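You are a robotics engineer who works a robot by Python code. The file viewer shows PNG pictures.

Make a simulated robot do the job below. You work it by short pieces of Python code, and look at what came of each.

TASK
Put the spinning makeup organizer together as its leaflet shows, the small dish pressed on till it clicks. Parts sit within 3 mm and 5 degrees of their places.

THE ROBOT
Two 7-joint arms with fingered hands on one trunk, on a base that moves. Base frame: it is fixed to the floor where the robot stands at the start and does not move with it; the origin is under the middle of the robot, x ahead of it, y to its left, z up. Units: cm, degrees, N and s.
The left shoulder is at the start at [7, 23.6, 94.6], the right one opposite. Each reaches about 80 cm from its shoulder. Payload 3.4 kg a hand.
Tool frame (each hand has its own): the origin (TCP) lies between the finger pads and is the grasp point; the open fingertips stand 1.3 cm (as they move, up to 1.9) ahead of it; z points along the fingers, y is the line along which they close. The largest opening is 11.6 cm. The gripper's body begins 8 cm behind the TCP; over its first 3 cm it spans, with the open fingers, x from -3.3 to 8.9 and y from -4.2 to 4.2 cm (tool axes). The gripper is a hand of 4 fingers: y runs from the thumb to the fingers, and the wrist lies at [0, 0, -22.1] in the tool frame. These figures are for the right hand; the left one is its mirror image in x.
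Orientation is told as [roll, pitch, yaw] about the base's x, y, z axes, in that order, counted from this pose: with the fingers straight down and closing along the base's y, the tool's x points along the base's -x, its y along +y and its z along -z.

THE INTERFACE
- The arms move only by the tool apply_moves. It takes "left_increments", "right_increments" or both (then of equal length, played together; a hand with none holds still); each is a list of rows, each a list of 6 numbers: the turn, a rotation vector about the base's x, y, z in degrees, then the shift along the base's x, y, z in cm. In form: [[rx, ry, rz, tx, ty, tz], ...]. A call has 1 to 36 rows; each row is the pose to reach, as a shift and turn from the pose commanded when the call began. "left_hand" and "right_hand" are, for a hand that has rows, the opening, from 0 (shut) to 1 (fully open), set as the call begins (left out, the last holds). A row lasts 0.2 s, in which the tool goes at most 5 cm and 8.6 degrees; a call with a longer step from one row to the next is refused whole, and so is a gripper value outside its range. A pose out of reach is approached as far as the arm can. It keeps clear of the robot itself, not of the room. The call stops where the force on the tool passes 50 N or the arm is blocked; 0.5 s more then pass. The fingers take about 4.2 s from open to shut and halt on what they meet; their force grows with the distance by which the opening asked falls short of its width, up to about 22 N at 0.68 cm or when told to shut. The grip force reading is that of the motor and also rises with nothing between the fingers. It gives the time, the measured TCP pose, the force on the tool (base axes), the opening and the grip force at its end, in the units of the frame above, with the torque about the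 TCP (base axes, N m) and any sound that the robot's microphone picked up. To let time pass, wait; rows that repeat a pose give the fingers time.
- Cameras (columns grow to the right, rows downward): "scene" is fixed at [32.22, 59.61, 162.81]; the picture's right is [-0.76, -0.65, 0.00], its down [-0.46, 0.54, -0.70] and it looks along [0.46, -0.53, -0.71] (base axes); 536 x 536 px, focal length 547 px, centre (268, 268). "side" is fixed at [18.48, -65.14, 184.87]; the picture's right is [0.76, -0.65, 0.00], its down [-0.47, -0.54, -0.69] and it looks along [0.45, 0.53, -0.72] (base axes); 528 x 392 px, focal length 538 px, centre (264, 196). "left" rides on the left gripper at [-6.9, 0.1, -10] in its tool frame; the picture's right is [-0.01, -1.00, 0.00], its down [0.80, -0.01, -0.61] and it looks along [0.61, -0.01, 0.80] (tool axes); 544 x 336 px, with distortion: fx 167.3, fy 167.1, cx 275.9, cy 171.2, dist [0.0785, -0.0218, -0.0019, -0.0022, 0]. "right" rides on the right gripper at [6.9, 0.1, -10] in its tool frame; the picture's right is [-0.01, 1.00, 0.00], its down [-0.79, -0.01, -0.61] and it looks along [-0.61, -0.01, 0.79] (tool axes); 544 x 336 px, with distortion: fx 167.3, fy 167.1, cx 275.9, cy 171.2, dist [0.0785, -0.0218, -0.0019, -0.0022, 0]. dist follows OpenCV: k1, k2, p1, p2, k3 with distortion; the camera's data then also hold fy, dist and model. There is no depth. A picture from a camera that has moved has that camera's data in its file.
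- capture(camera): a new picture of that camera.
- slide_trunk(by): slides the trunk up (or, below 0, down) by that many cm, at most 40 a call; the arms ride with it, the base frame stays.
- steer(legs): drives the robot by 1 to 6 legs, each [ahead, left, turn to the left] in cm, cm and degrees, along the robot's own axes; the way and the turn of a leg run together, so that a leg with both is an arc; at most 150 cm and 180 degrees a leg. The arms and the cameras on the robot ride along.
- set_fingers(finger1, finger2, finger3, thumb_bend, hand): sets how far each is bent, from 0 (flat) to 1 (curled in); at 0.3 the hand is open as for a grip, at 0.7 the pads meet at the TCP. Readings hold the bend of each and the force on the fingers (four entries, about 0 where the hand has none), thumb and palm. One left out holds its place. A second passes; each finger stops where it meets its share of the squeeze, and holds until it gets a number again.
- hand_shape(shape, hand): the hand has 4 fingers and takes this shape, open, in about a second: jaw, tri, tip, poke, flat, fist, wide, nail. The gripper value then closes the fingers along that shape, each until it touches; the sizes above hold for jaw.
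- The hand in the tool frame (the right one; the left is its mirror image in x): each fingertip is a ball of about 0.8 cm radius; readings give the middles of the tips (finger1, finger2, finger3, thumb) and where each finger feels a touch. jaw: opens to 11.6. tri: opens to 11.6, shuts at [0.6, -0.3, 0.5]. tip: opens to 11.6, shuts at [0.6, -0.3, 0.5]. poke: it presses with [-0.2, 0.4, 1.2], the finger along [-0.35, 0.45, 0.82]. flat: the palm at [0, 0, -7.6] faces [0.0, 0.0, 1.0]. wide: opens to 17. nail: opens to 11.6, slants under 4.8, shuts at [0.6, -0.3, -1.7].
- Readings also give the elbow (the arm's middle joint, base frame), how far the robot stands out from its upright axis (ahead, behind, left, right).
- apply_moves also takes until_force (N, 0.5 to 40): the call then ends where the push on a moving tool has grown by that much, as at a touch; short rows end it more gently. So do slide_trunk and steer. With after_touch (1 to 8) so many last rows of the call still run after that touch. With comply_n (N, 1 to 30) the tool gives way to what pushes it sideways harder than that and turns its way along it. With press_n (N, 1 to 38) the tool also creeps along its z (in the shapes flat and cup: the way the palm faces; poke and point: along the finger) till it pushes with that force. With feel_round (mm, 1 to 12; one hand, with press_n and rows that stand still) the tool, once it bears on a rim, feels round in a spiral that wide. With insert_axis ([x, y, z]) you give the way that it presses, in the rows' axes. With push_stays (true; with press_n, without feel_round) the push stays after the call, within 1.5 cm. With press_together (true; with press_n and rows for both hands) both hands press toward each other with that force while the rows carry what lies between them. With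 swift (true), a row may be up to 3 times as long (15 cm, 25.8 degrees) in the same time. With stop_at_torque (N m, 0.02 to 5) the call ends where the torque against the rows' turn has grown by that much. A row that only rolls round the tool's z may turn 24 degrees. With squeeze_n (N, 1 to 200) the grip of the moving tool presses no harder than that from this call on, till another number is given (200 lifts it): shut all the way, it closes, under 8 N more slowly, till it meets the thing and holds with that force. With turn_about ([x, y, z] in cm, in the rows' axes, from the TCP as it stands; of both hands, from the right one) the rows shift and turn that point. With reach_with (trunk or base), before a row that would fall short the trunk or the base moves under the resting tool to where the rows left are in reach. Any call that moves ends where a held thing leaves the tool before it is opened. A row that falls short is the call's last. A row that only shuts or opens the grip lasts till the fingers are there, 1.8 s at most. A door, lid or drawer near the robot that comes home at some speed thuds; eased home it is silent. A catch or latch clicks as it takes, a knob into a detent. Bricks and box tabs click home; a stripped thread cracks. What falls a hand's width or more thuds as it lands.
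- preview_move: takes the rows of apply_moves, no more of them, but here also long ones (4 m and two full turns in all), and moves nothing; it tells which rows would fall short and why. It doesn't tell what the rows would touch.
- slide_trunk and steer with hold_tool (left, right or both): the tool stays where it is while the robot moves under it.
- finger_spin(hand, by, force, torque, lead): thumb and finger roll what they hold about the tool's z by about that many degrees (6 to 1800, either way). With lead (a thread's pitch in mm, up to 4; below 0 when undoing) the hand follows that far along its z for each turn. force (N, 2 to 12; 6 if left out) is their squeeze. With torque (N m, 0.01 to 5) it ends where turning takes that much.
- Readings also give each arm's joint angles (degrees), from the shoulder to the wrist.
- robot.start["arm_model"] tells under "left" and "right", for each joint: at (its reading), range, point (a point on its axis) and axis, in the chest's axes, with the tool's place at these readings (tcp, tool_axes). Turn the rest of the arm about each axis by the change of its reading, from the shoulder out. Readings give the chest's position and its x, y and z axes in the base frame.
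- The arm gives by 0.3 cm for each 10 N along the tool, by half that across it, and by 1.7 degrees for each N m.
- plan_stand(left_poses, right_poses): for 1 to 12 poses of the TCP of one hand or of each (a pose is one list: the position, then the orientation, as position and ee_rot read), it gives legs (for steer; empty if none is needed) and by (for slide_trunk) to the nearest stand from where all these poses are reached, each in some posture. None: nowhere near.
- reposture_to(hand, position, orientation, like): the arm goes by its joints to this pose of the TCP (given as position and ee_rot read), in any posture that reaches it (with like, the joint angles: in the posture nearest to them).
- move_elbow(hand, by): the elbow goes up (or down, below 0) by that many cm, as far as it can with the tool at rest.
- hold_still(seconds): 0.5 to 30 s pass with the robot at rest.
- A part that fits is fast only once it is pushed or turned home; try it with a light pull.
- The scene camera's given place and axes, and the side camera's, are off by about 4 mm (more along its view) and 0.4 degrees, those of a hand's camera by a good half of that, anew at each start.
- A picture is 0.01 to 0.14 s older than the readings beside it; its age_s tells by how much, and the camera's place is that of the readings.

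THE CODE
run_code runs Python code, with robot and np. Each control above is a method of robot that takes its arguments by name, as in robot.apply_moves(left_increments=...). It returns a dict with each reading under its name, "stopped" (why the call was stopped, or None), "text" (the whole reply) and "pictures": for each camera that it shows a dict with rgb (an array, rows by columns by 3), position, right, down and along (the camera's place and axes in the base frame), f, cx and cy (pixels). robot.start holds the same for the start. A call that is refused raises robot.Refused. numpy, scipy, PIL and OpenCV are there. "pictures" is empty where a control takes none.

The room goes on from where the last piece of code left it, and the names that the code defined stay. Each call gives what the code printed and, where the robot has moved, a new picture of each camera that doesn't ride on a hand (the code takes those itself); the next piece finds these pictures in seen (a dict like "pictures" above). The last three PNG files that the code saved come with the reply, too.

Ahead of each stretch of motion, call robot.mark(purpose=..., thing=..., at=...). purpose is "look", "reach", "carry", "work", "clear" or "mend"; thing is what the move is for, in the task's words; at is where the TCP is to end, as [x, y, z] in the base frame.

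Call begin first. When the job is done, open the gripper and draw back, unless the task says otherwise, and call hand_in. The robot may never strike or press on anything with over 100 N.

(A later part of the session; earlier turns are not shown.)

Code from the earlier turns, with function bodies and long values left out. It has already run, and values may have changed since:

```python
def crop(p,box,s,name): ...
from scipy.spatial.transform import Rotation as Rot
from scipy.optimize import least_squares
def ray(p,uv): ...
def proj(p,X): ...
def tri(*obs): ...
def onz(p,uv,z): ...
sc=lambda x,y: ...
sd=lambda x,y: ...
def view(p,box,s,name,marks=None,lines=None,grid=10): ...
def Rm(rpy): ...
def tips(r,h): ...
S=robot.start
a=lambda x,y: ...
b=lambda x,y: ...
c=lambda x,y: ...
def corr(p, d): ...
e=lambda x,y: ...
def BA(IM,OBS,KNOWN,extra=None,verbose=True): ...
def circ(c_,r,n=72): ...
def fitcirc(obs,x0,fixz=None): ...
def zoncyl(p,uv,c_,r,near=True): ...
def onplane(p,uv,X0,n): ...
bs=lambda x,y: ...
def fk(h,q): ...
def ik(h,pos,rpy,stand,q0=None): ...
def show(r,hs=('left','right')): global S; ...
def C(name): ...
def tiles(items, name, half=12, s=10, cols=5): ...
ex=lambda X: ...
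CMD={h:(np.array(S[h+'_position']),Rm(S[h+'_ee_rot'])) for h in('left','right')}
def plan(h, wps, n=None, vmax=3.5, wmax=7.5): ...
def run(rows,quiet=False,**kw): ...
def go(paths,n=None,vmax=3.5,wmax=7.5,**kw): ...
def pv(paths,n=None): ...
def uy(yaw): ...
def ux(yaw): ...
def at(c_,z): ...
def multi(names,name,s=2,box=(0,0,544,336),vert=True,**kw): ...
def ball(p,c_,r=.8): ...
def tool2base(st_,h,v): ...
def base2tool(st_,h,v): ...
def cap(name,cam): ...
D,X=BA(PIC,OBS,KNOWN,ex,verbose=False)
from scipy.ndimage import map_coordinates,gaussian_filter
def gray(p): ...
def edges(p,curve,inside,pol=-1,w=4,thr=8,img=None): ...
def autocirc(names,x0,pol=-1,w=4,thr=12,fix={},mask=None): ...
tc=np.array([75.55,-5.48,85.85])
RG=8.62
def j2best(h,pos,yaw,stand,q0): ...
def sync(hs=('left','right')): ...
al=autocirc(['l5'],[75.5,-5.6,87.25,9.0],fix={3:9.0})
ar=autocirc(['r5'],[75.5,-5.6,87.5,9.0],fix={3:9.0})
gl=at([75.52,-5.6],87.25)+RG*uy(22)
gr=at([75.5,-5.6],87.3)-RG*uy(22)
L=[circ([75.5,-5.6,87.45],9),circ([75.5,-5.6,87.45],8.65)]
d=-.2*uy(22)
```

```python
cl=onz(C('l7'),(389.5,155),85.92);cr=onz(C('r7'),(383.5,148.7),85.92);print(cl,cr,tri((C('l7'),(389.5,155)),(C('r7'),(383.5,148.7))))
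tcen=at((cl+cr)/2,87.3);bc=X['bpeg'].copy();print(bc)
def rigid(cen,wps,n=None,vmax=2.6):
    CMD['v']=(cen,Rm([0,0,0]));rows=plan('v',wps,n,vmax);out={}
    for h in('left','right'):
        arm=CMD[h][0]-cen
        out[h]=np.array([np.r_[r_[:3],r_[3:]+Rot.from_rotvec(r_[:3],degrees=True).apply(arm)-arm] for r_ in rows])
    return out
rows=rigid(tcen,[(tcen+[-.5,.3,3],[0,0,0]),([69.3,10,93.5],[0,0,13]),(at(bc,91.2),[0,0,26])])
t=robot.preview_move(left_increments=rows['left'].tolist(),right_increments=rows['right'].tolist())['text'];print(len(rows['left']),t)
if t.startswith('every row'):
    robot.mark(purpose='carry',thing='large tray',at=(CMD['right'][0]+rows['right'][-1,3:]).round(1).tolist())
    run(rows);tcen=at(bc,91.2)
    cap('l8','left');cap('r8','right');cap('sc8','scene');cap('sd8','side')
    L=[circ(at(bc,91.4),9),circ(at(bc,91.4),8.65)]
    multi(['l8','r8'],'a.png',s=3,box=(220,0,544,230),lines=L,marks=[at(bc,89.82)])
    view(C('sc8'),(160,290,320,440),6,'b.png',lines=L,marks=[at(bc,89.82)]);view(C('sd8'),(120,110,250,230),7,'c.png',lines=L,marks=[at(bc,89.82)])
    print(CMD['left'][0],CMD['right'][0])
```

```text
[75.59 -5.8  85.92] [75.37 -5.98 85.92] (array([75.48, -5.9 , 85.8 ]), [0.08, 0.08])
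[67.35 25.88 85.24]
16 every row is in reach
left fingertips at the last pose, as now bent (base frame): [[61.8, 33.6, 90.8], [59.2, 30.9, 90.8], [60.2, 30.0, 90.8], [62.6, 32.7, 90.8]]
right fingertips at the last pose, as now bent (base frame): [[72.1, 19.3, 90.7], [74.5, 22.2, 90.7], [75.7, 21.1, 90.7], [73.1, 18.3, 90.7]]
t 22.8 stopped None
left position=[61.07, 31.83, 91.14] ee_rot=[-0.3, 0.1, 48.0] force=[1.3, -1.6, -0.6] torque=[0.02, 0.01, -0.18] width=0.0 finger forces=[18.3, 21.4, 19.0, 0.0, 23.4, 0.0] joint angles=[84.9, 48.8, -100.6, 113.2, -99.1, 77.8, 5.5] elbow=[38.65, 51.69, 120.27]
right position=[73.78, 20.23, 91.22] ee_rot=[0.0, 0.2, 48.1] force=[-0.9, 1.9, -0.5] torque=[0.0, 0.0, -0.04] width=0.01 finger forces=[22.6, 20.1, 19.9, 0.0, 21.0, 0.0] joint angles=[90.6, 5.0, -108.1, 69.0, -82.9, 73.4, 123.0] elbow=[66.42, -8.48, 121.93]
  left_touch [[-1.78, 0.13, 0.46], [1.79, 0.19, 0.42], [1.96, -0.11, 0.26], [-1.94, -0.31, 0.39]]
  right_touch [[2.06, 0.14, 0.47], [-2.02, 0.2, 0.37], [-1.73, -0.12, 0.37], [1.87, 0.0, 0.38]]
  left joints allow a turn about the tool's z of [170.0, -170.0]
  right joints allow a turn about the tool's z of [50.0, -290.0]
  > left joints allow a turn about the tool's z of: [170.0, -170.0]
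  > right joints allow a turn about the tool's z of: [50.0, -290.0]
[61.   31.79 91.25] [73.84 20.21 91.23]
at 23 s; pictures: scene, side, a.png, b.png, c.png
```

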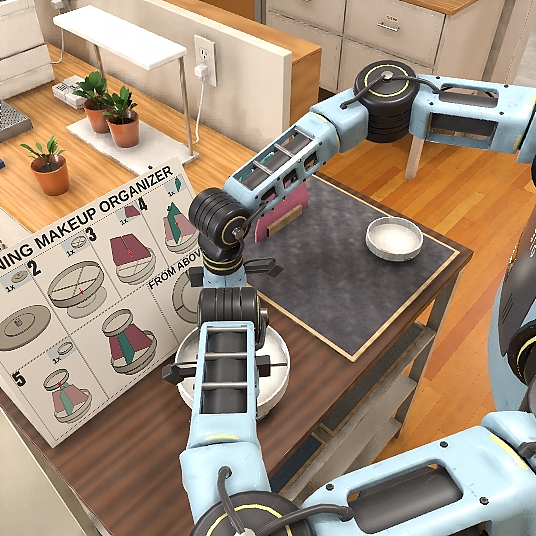

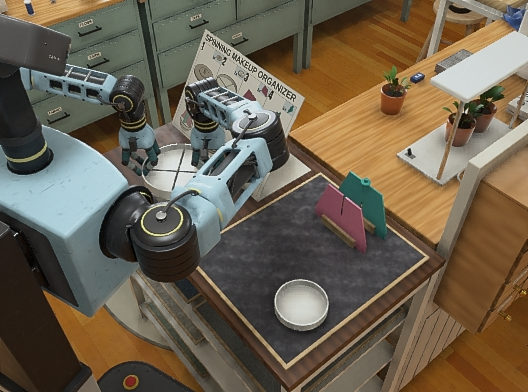

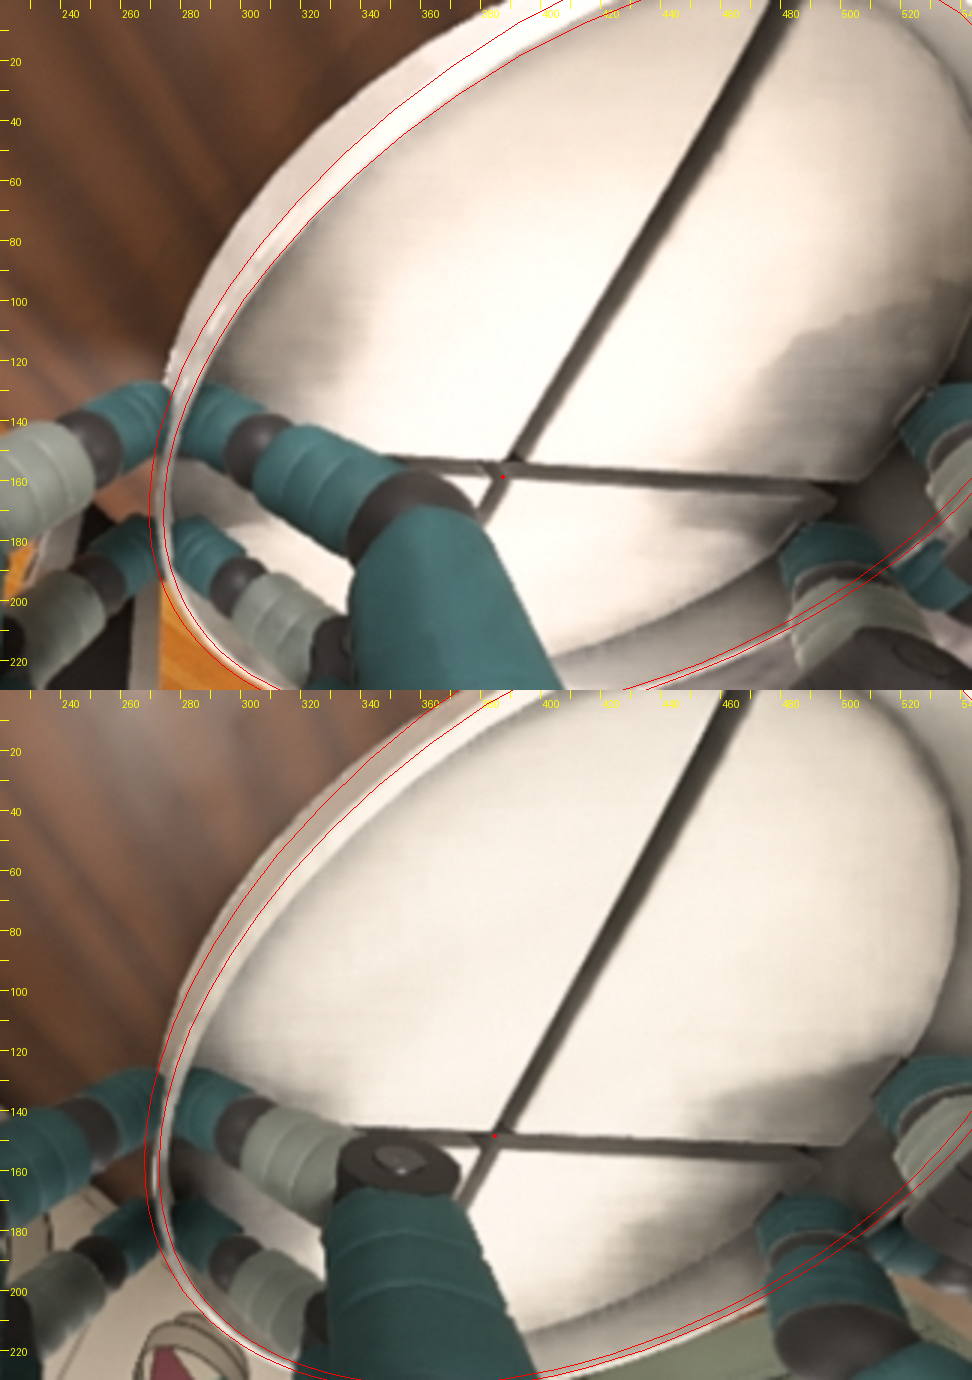

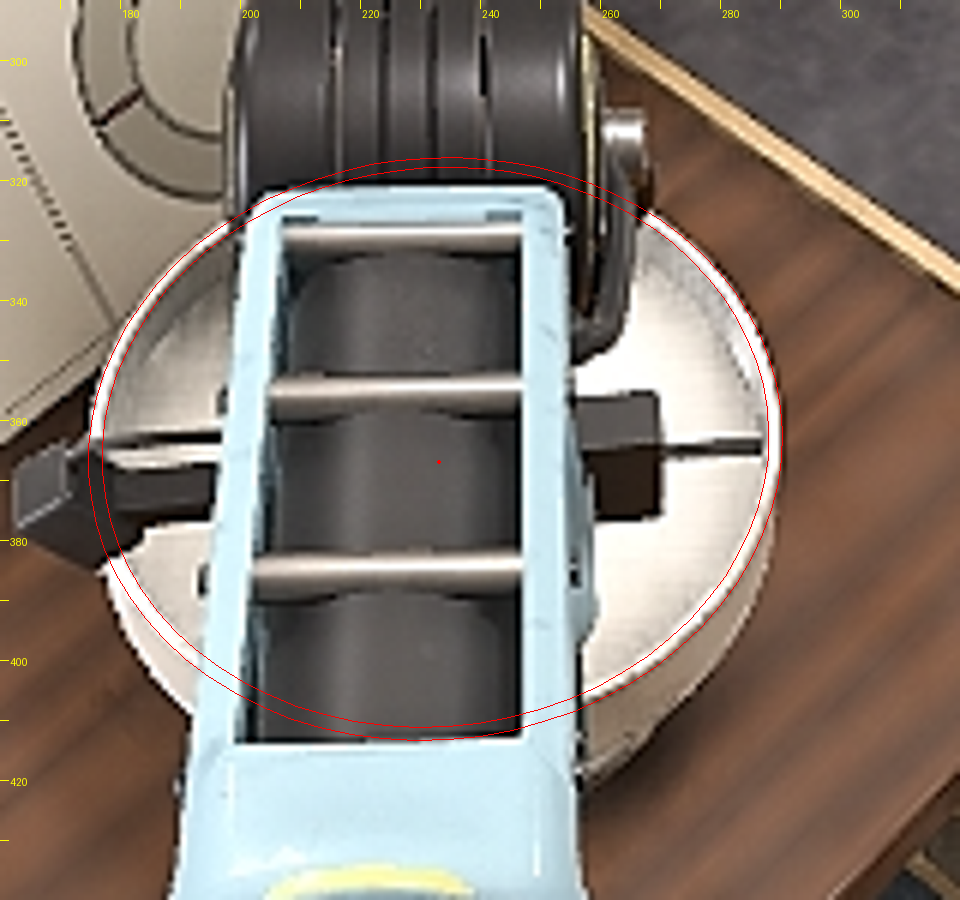

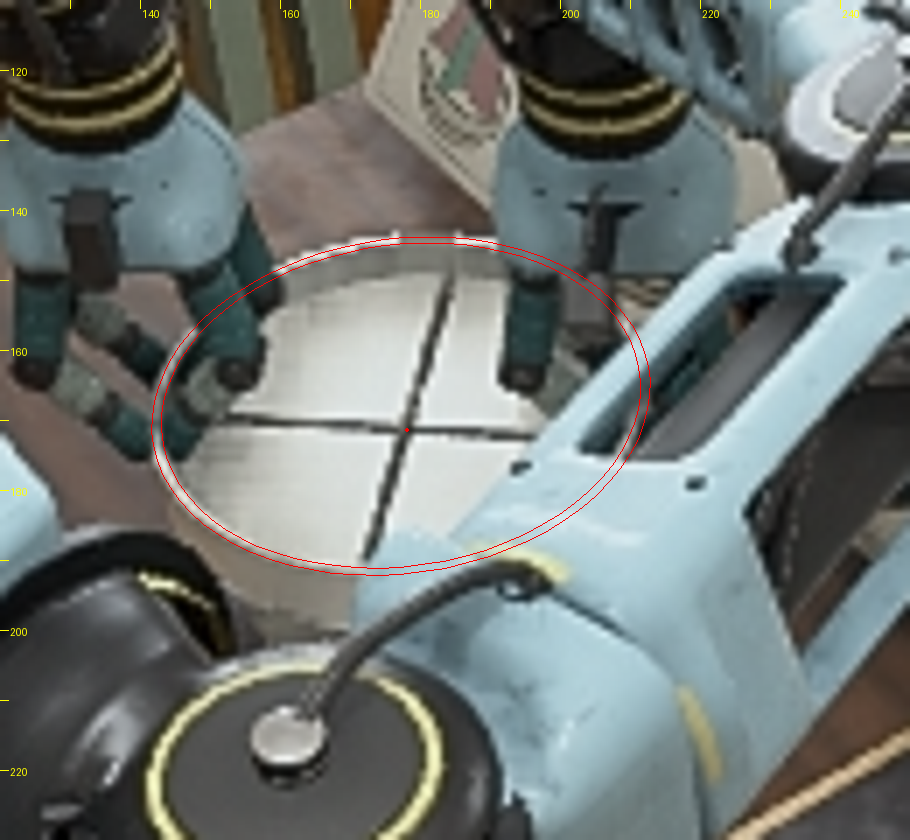

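```python
robot.mark(purpose='carry',thing='large tray',at=[73.8,20.2,88.4])
rw=[[0,0,0,0,0,-z] for z in (.5,1,1.3,1.55,1.8,2.05,2.3,2.5,2.7,2.9,3.1,3.3,3.5,3.7,3.9,4.1,4.3,4.5)]
run({'left':rw,'right':rw},until_force=4)
sync()
cap('l9','left');cap('r9','right');cap('sc9','scene');cap('sd9','side')
z=(S['left_position'][2]+S['right_position'][2])/2
L=[circ(at(bc,z+.2),9),circ(at(bc,z+.2),8.65)]
view(C('sc9'),(160,290,320,440),6,'b.png',lines=L,marks=[at(bc,z-1.38)]);view(C('sd9'),(120,110,250,230),7,'c.png',lines=L,marks=[at(bc,z-1.38)])
print(autocirc(['l2','l3'],[67.35,25.88,84.0,3.4],pol=-1,thr=2))
```

```text
t 25.0 stopped stopped in row 8 (right hand): the force on the tool changed by as much as was asked; the commanded pose now lies on the row's line, as far along as the tool got
left position=[61.04, 31.7, 89.17] ee_rot=[-0.2, 0.1, 48.0] force=[1.3, 0.1, -1.5] torque=[0.04, -0.04, -0.12] width=0.0 finger forces=[19.1, 21.5, 19.2, 0.0, 22.8, 0.1] joint angles=[82.7, 48.1, -101.7, 112.2, -101.4, 75.9, 5.8] elbow=[38.6, 51.37, 119.51]
right position=[73.8, 20.15, 89.24] ee_rot=[-0.1, 0.1, 48.1] force=[-0.3, 1.3, -0.4] torque=[0.04, 0.0, 0.06] width=0.01 finger forces=[21.3, 20.0, 20.2, 0.1, 22.0, 0.1] joint angles=[88.5, 4.4, -109.2, 67.8, -84.1, 71.5, 122.9] elbow=[66.32, -8.16, 120.86]
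  left_touch [[-1.82, 0.19, 0.43], [1.81, 0.13, 0.47], [2.0, -0.07, 0.39], [-1.93, -0.19, 0.37]]
  right_touch [[1.97, 0.19, 0.35], [-2.0, 0.19, 0.47], [-1.64, -0.1, 0.33], [1.78, -0.11, 0.33]]
  left joints allow a turn about the tool's z of [170.0, -170.0]
  right joints allow a turn about the tool's z of [50.0, -290.0]
  stopped in row 8 (right hand) the force on the tool changed by as much as was asked; the commanded pose now lies on the row's line, as far along as the tool got
  > left joints allow a turn about the tool's z of: [170.0, -170.0]
  > right joints allow a turn about the tool's z of: [50.0, -290.0]
  > stopped in row 8 (right hand): the force on the tool changed by as much as was asked; the commanded pose now lies on the row's line, as far along as the tool got
sync left [60.97 31.81 89.29] was [61.04 31.7  89.17] read [61.04, 31.7, 89.17]
sync right [73.88 20.19 89.22] was [73.8  20.15 89.24] read [73.8, 20.15, 89.24]
(array([67.28, 26.  , 83.78,  3.51]), 172, np.float64(0.023))
at 25 s; pictures: scene, side, b.png, c.png
```

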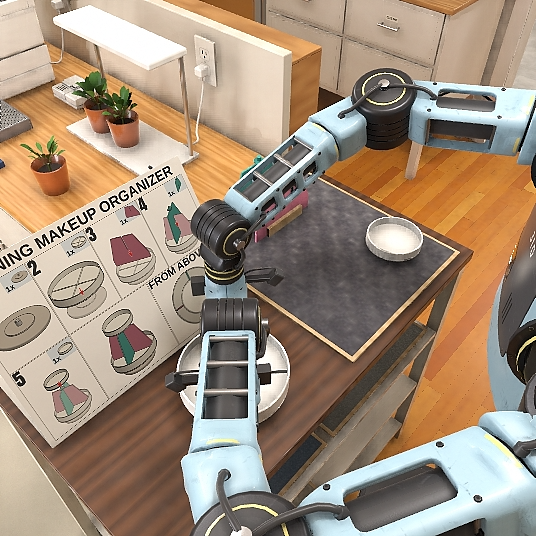

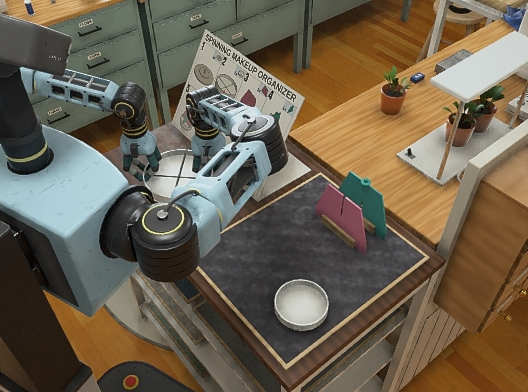

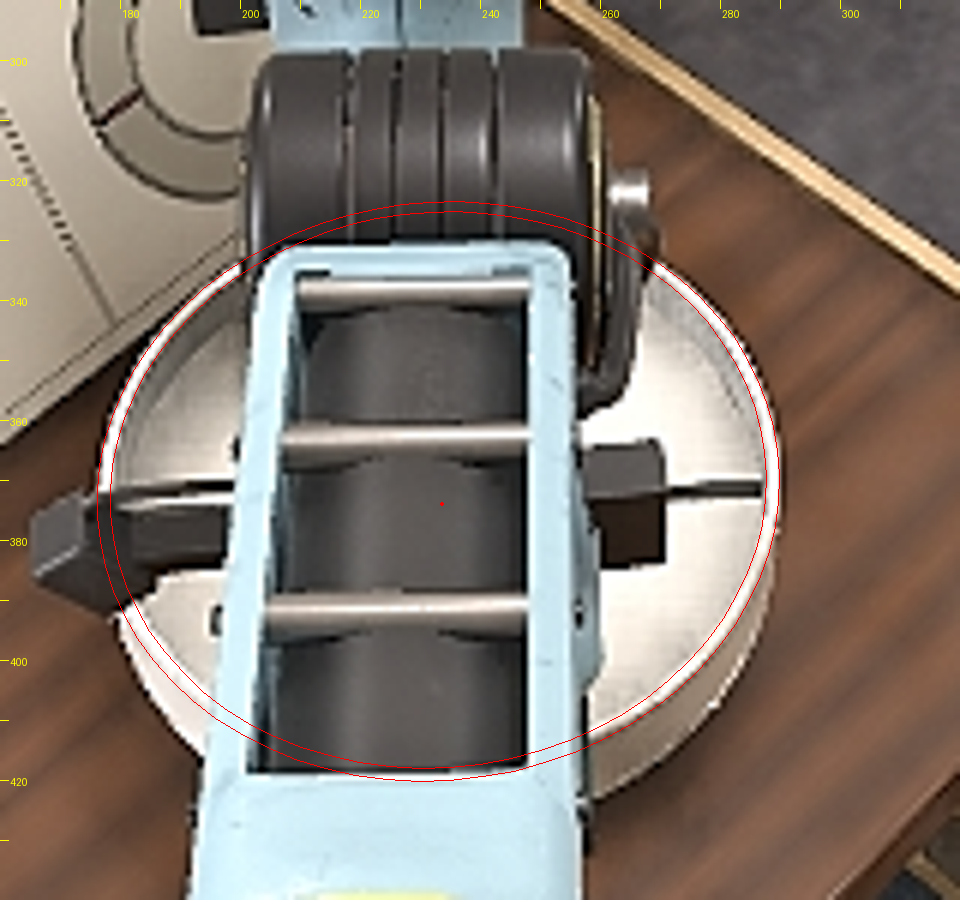

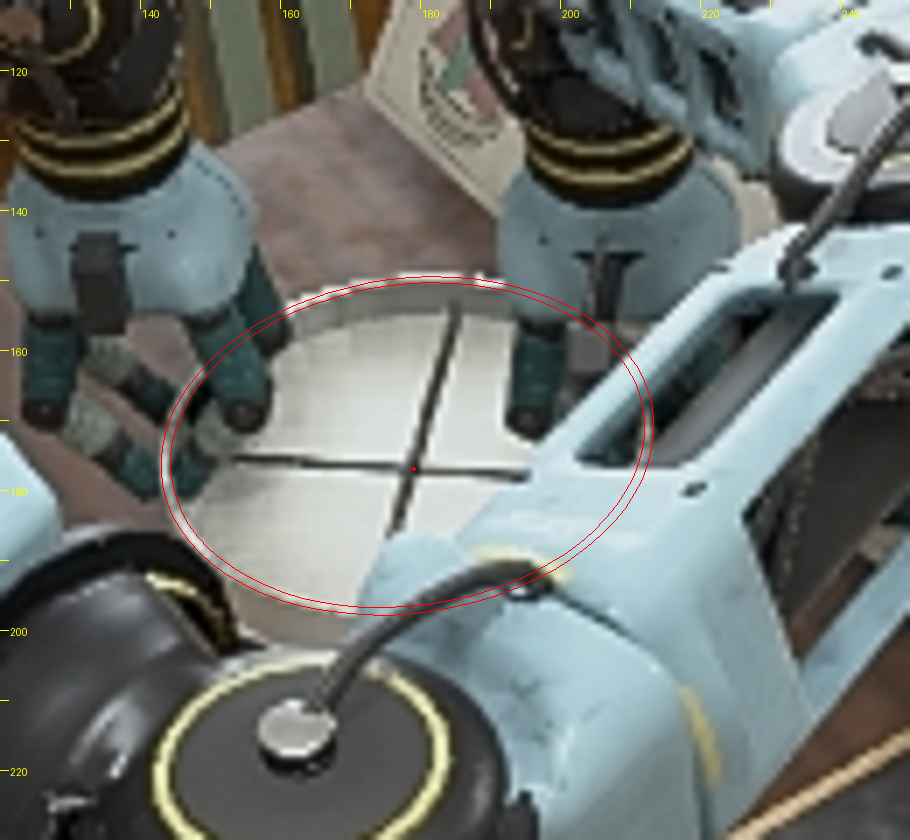

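```python
rw=[[0,0,0,0,0,-z] for z in np.arange(.15,1.7,.15)]
run({'left':rw,'right':rw},until_force=6)
sync()
cap('l9','left');cap('r9','right');cap('sc9','scene');cap('sd9','side')
z=(S['left_position'][2]+S['right_position'][2])/2
L=[circ(at(bc,z+.2),9),circ(at(bc,z+.2),8.65)]
view(C('sc9'),(160,290,320,440),6,'b.png',lines=L,marks=[at(bc,z-1.38)]);view(C('sd9'),(120,110,250,230),7,'c.png',lines=L,marks=[at(bc,z-1.38)])
```

```text
t 27.6 stopped stopped in row 11 (left hand): the force on the tool changed by as much as was asked; the commanded pose now lies on the row's line, as far along as the tool got
left position=[61.01, 31.81, 88.15] ee_rot=[-0.3, 0.1, 48.1] force=[0.8, -1.9, -0.5] torque=[0.02, -0.03, -0.06] width=0.0 finger forces=[19.2, 21.8, 20.5, 0.1, 23.2, 0.0] joint angles=[81.5, 47.6, -102.1, 111.1, -102.4, 74.8, 5.6] elbow=[39.05, 51.28, 119.08]
right position=[73.94, 20.14, 88.19] ee_rot=[0.0, 0.0, 48.3] force=[-1.4, 1.6, 0.3] torque=[0.02, 0.0, 0.03] width=0.01 finger forces=[22.2, 22.1, 20.3, 0.0, 21.1, 0.0] joint angles=[87.2, 3.6, -109.6, 66.0, -84.4, 70.9, 121.9] elbow=[66.16, -7.69, 120.26]
  left_touch [[-1.79, 0.02, 0.34], [1.73, 0.21, 0.44], [1.94, -0.11, 0.42], [-1.93, -0.19, 0.43]]
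  right_touch [[1.86, 0.17, 0.37], [-1.97, 0.21, 0.42], [-1.68, -0.13, 0.29], [1.72, -0.13, 0.44]]
  left joints allow a turn about the tool's z of [180.0, -170.0]
  right joints allow a turn about the tool's z of [50.0, -290.0]
  stopped in row 11 (left hand) the force on the tool changed by as much as was asked; the commanded pose now lies on the row's line, as far along as the tool got
  > left joints allow a turn about the tool's z of: [180.0, -170.0]
  > right joints allow a turn about the tool's z of: [50.0, -290.0]
  > stopped in row 11 (left hand): the force on the tool changed by as much as was asked; the commanded pose now lies on the row's line, as far along as the tool got
sync left [60.97 31.81 88.22] was [61.01 31.81 88.15] read [61.01, 31.81, 88.15]
sync right [73.88 20.19 88.12] was [73.94 20.14 88.19] read [73.94, 20.14, 88.19]
at 28 s; pictures: scene, side, b.png, c.png
```

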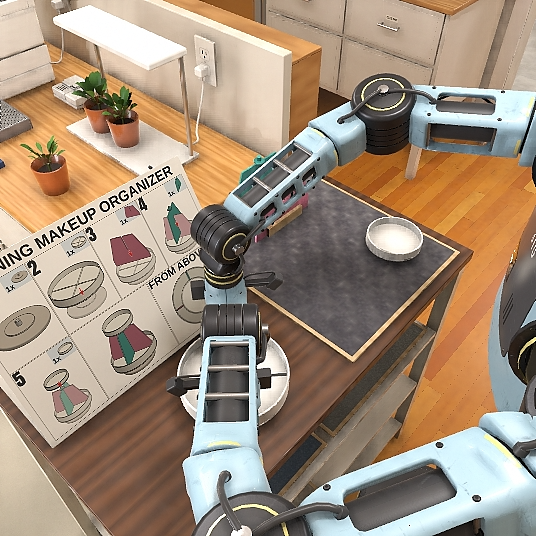

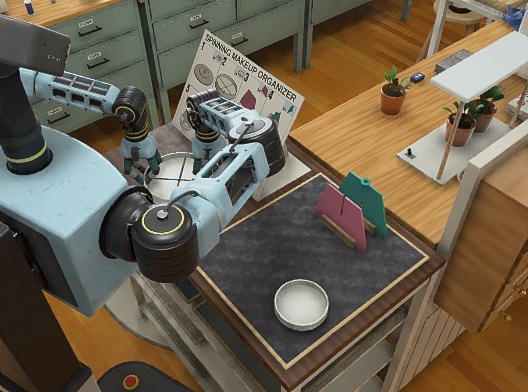

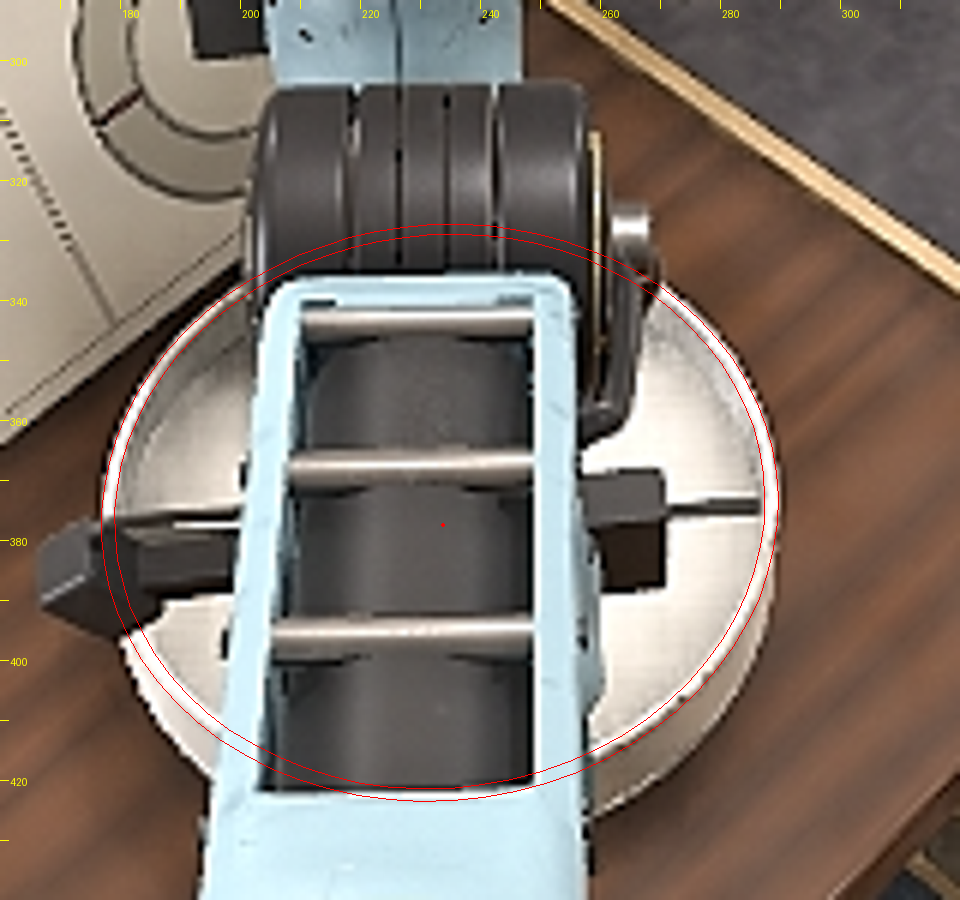

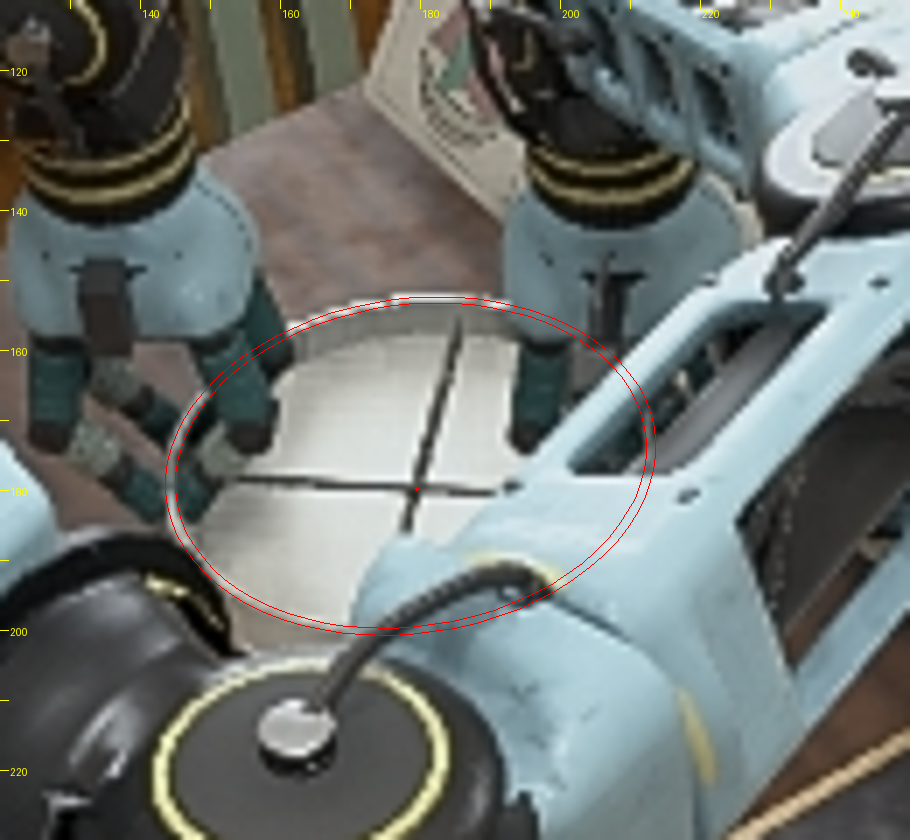

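```python
robot.mark(purpose='clear',thing='large tray',at=[73.9,20.2,92])
rw=[[0,0,0,0,0,0],[0,0,0,0,0,0.05],[0,0,0,0,0,.15],[0,0,0,0,0,.6],[0,0,0,0,0,1.8],[0,0,0,0,0,3.6]]
pk=np.array([88.33,-11.92,95.85])
pl_,pr_=CMD['left'][0].copy(),CMD['right'][0].copy()
sv=dict(CMD)
CMD['left']=(pl_+[0,0,3.6],CMD['left'][1]);CMD['right']=(pr_+[0,0,3.6],CMD['right'][1])
paths={'left':[(pl_+[-2,2,8],[0,0,48]),([44,51,99],[0,0,48])],'right':[(pr_+[.5,-3,9],[0,0,52]),([78,5,101.5],[0,0,68]),(pk+[0,0,5],[0,0,87.8])]}
n=max(len(plan(h,w)) for h,w in paths.items())
rows={h:np.vstack([rw,plan(h,w,n)+[0,0,0,0,0,3.6]]) for h,w in paths.items()}
CMD.update(sv)
t=robot.preview_move(left_increments=rows['left'].tolist(),right_increments=rows['right'].tolist())['text'];print(len(rows['left']),t)
if t.startswith('every row'):
    run({'left':rw,'right':rw},left_hand=.22,right_hand=.22)
    cap('l10','left');cap('r10','right')
    robot.mark(purpose='reach',thing='pink divider',at=[88.3,-11.9,93.3])
    go(paths)
    cap('r11','right');cap('sc11','scene');cap('sd11','side')
    def plate(top,yaw,tilt=0,off=0):
        u=ux(yaw);n_=uy(yaw);dn=np.array([0,0,-1.])*np.cos(np.radians(tilt))+n_*np.sin(np.radians(tilt))
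        return np.array([top+a_*u+b_*dn+off*n_ for a_,b_ in[(-5.15,0),(5.15,0),(8.5,11),(8.5,13),(-8.5,13),(-8.5,11),(-5.15,0)]])
    def dens(P_,k=12): return np.vstack([np.linspace(P_[i],P_[i+1],k) for i in range(len(P_)-1)])
    gk=np.array([95.25,-12.1,95.85])
    view(C('r11'),(170,0,400,280),4,'a.png',lines=[dens(plate(pk,87.8)),dens(plate(gk,87.8))])
    view(C('sc11'),(160,290,320,440),6,'b.png',lines=L,marks=[at(bc,z-1.38)]);view(C('sd11'),(120,110,250,230),7,'c.png',lines=L,marks=[at(bc,z-1.38)])
```

```text
19 every row is in reach
left fingertips at the last pose, as now bent (base frame): [[44.8, 52.8, 98.6], [42.2, 50.1, 98.6], [43.1, 49.3, 98.6], [45.7, 52.0, 98.6]]
right fingertips at the last pose, as now bent (base frame): [[87.6, -13.8, 100.5], [87.7, -10.0, 100.5], [89.0, -10.0, 100.5], [88.7, -13.8, 100.5]]
t 31.0 stopped None
left position=[61.15, 31.86, 91.99] ee_rot=[-0.2, 0.2, 48.2] force=[0.2, 0.2, -0.8] torque=[0.01, -0.01, 0.02] width=2.71 finger forces=[0.0, 0.0, 0.0, 0.1, 0.0, 0.0] joint angles=[84.8, 49.1, -99.3, 113.6, -98.6, 79.0, 5.6] elbow=[38.58, 51.61, 120.28]
right position=[73.8, 20.21, 91.76] ee_rot=[-0.3, 0.1, 48.1] force=[0.1, 0.0, -0.6] torque=[-0.02, -0.02, 0.01] width=2.75 finger forces=[0.0, 0.0, 0.1, 0.0, 0.0, 0.1] joint angles=[90.9, 5.1, -107.6, 69.2, -82.9, 74.0, 123.2] elbow=[66.4, -8.25, 122.1]
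  left joints allow a turn about the tool's z of [170.0, -170.0]
  right joints allow a turn about the tool's z of [50.0, -290.0]
  > left joints allow a turn about the tool's z of: [170.0, -170.0]
  > right joints allow a turn about the tool's z of: [50.0, -290.0]
t 34.2 stopped None
left position=[44.1, 50.99, 98.89] ee_rot=[0.0, -0.2, 47.8] force=[-0.2, 0.0, -0.4] torque=[-0.01, -0.04, 0.01] width=2.71 finger forces=[0.1, 0.0, 0.0, 0.0, 0.0, 0.0] joint angles=[91.9, 104.0, -94.6, 130.4, -92.5, 88.0, -34.1] elbow=[13.28, 52.61, 121.97]
right position=[88.33, -12.09, 100.85] ee_rot=[0.0, 0.0, 87.5] force=[0.7, -0.1, 0.2] torque=[0.01, 0.0, 0.0] width=2.51 finger forces=[0.1, 0.1, 0.0, 0.0, 0.0, 0.1] joint angles=[101.9, 53.0, -106.3, 79.0, -81.7, 84.8, 45.2] elbow=[64.13, -31.02, 125.65]
  left joints allow a turn about the tool's z of [130.0, -200.0]
  right joints allow a turn about the tool's z of [130.0, -210.0]
  > left joints allow a turn about the tool's z of: [130.0, -200.0]
  > right joints allow a turn about the tool's z of: [130.0, -210.0]
at 34 s; pictures: scene, side, a.png, b.png, c.png
```

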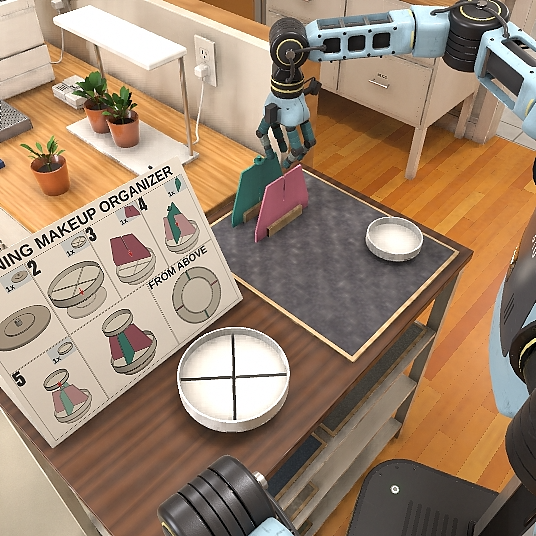

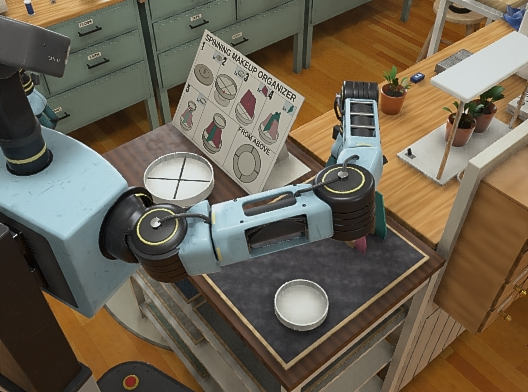

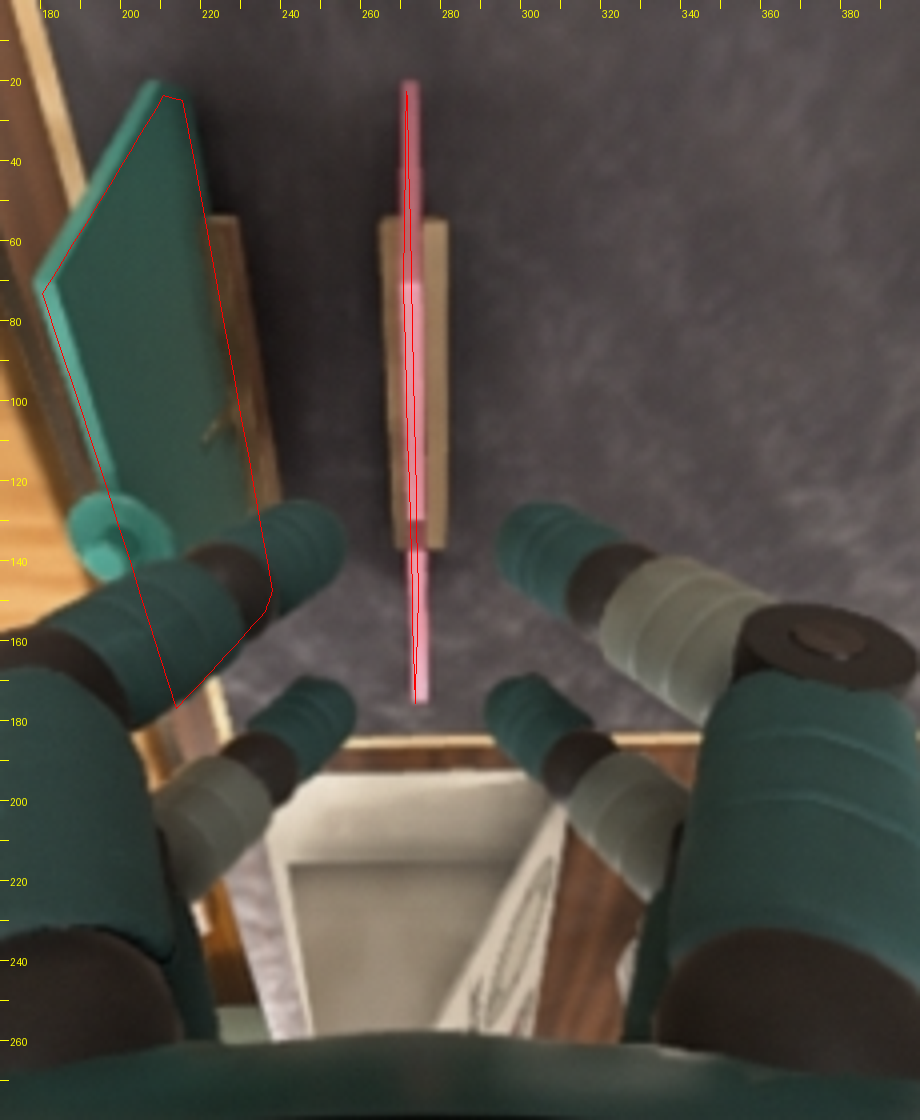

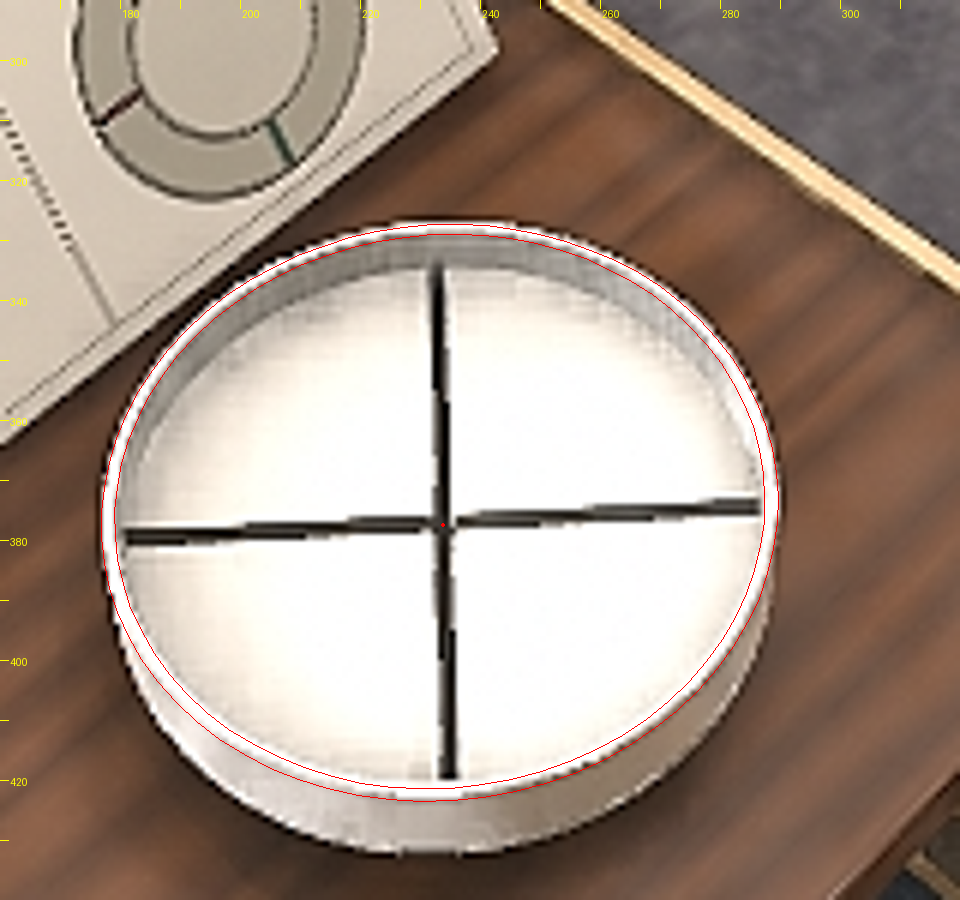

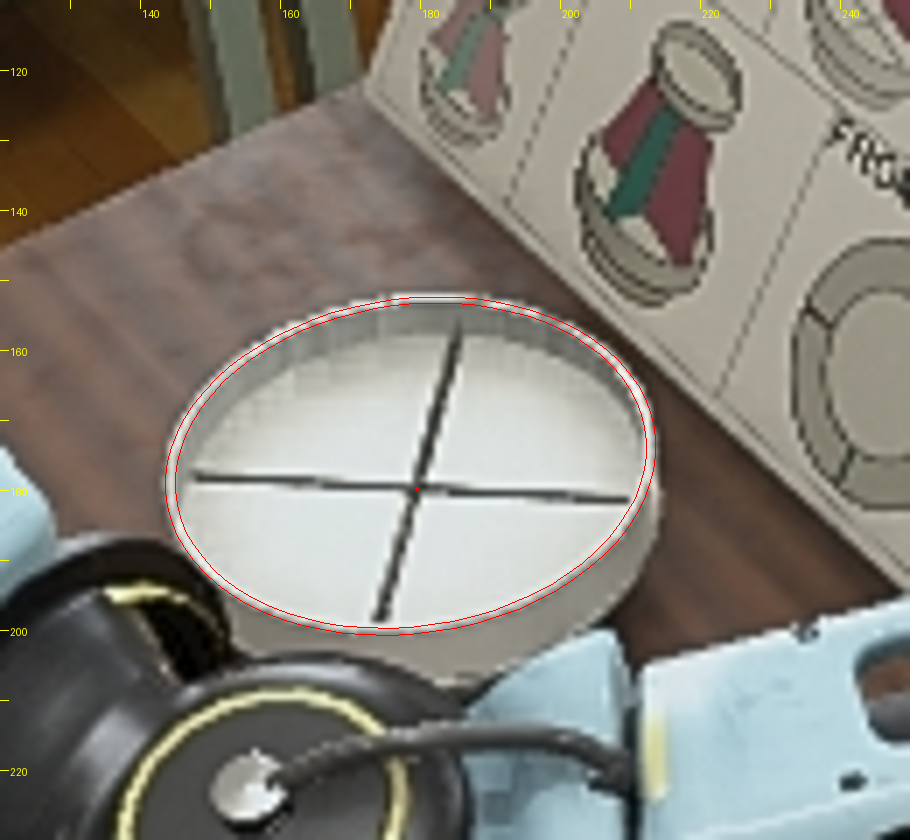

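```python
p=C('r11');f4=lambda x,y:(170+x/4,y/4)
A_=onz(p,f4(412,282),95.85);B_=onz(p,f4(419,703),95.85);print(A_,B_,(A_+B_)/2,np.linalg.norm(A_-B_),np.degrees(np.arctan2(*(B_-A_)[[1,0]])))
print('slot',onz(p,f4(416,520),95.85),onz(p,f4(417,551),95.85),'corner',onz(p,f4(410,80),84.85),'peg',onz(p,f4(108,562),97.3),'collar',onz(p,f4(120,534),96.2),'gTR',onz(p,f4(45,282),95.85))
def groove(pn,c_,yaw,rs=None,w=5):
    p=C(pn);g=gaussian_filter(gray(p),.4);out=[]
    for r_ in (np.r_[-7.5:-1:.25,1.2:7.6:.25] if rs is None else rs):
        X0=c_+r_*ux(yaw);s=np.linspace(-.7,.7,71);uv=proj(p,X0+np.outer(s,uy(yaw)))
        if uv.min()<1 or uv[:,0].max()>g.shape[1]-1 or uv[:,1].max()>g.shape[0]-1: continue
        v=map_coordinates(g,[uv[:,1]-.5,uv[:,0]-.5],order=1);bg=min(v[:6].mean(),v[-6:].mean())
        if bg<125 or bg-v.min()<50: continue
        wt=np.clip(((bg+v.min())/2-v)/(bg-v.min())*4+.5,0,1);out.append((r_,(wt@s)/wt.sum(),wt.sum()*.02))
    return np.array(out)
def cross(pn,c_,yaw):
    res=[]
    for y_ in(yaw,yaw+90):
        o=groove(pn,c_,y_)
        if len(o)<5: res.append((0,0,0,0));continue
        s=least_squares(lambda x:x[0]+x[1]*o[:,0]-o[:,1],[0,0],loss='cauchy',f_scale=.03).x;res.append((s[0],np.degrees(s[1]),np.median(o[:,2]),len(o)))
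    cc=c_+res[0][0]*uy(yaw)+res[1][0]*uy(yaw+90)
    print(pn,'centre',cc,'yaws %.2f %.2f'%(yaw+res[0][1],yaw+90+res[1][1]),'widths %.2f %.2f'%(res[0][2],res[1][2]),'n',res[0][3],res[1][3]);return cc,yaw+res[0][1],yaw+90+res[1][1]
ac=at(bc,86.8)
for pn in('sc11','sd11','l10','r10'): cross(pn,ac,44.5)
```

```text
[ 87.96 -17.19  95.85] [88.41 -6.79 95.85] [ 88.19 -11.99  95.85] 10.412166830614053 87.50904065234883
slot [ 88.17 -12.41  95.85] [ 88.19 -11.61  95.85] corner [ 87.88 -20.65  84.85] peg [ 95.03 -12.34  97.3 ] collar [ 95.1  -12.51  96.2 ] gTR [ 94.93 -17.43  95.85]
sc11 centre [67.38 25.82 86.8 ] yaws 44.49 134.41 widths 0.54 0.42 n 52 52
sd11 centre [67.33 25.91 86.8 ] yaws 44.39 134.34 widths 0.49 0.42 n 49 52
l10 centre [67.43 25.75 86.8 ] yaws 44.50 134.48 widths 0.52 0.51 n 31 37
r10 centre [67.23 26.12 86.8 ] yaws 44.26 134.31 widths 0.50 0.52 n 28 39
at 34 s; pictures: none, as the robot has not moved
```

```python
robot.mark(purpose='reach',thing='pink divider',at=[88.2,-11.9,93.3])
go({'right':[([88.22,-11.92,93.3],[0,0,87.8])]},vmax=2.2)
cap('r12','right');cap('sc12','scene')
pk=np.array([88.22,-11.92,95.85])
def plate(top,yaw,tilt=0,off=0,pitch=0):
    u=ux(yaw);n_=uy(yaw);dn=np.array([0,0,-1.])*np.cos(np.radians(tilt))+n_*np.sin(np.radians(tilt))
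    cp,sp=np.cos(np.radians(pitch)),np.sin(np.radians(pitch));u,dn=cp*u-sp*dn,cp*dn+sp*u
    return np.array([top+a_*u+b_*dn+off*n_ for a_,b_ in[(-5.2,0),(5.2,0),(8.6,11),(8.6,13),(-8.6,13),(-8.6,11),(-5.2,0)]])
view(C('r12'),(170,0,400,280),4,'a.png',lines=[dens(plate(pk,87.7)),dens(plate(gk,87.8))])
view(C('sc12'),(215,100,335,260),6,'b.png',lines=[dens(plate(pk,87.7)),dens(plate(gk,87.8))])
```

```text
t 35.7 stopped None
right position=[88.11, -12.09, 93.46] ee_rot=[0.0, 0.1, 87.5] force=[-0.5, 0.1, -0.4] torque=[0.0, -0.01, 0.02] width=2.51 finger forces=[0.0, 0.0, 0.0, 0.0, 0.0, 0.0] joint angles=[93.7, 51.9, -108.0, 77.9, -84.6, 75.8, 45.6] elbow=[64.41, -30.34, 122.63]
  right joints allow a turn about the tool's z of [120.0, -210.0]
  > right joints allow a turn about the tool's z of: [120.0, -210.0]
at 36 s; pictures: scene, side, a.png, b.png
```

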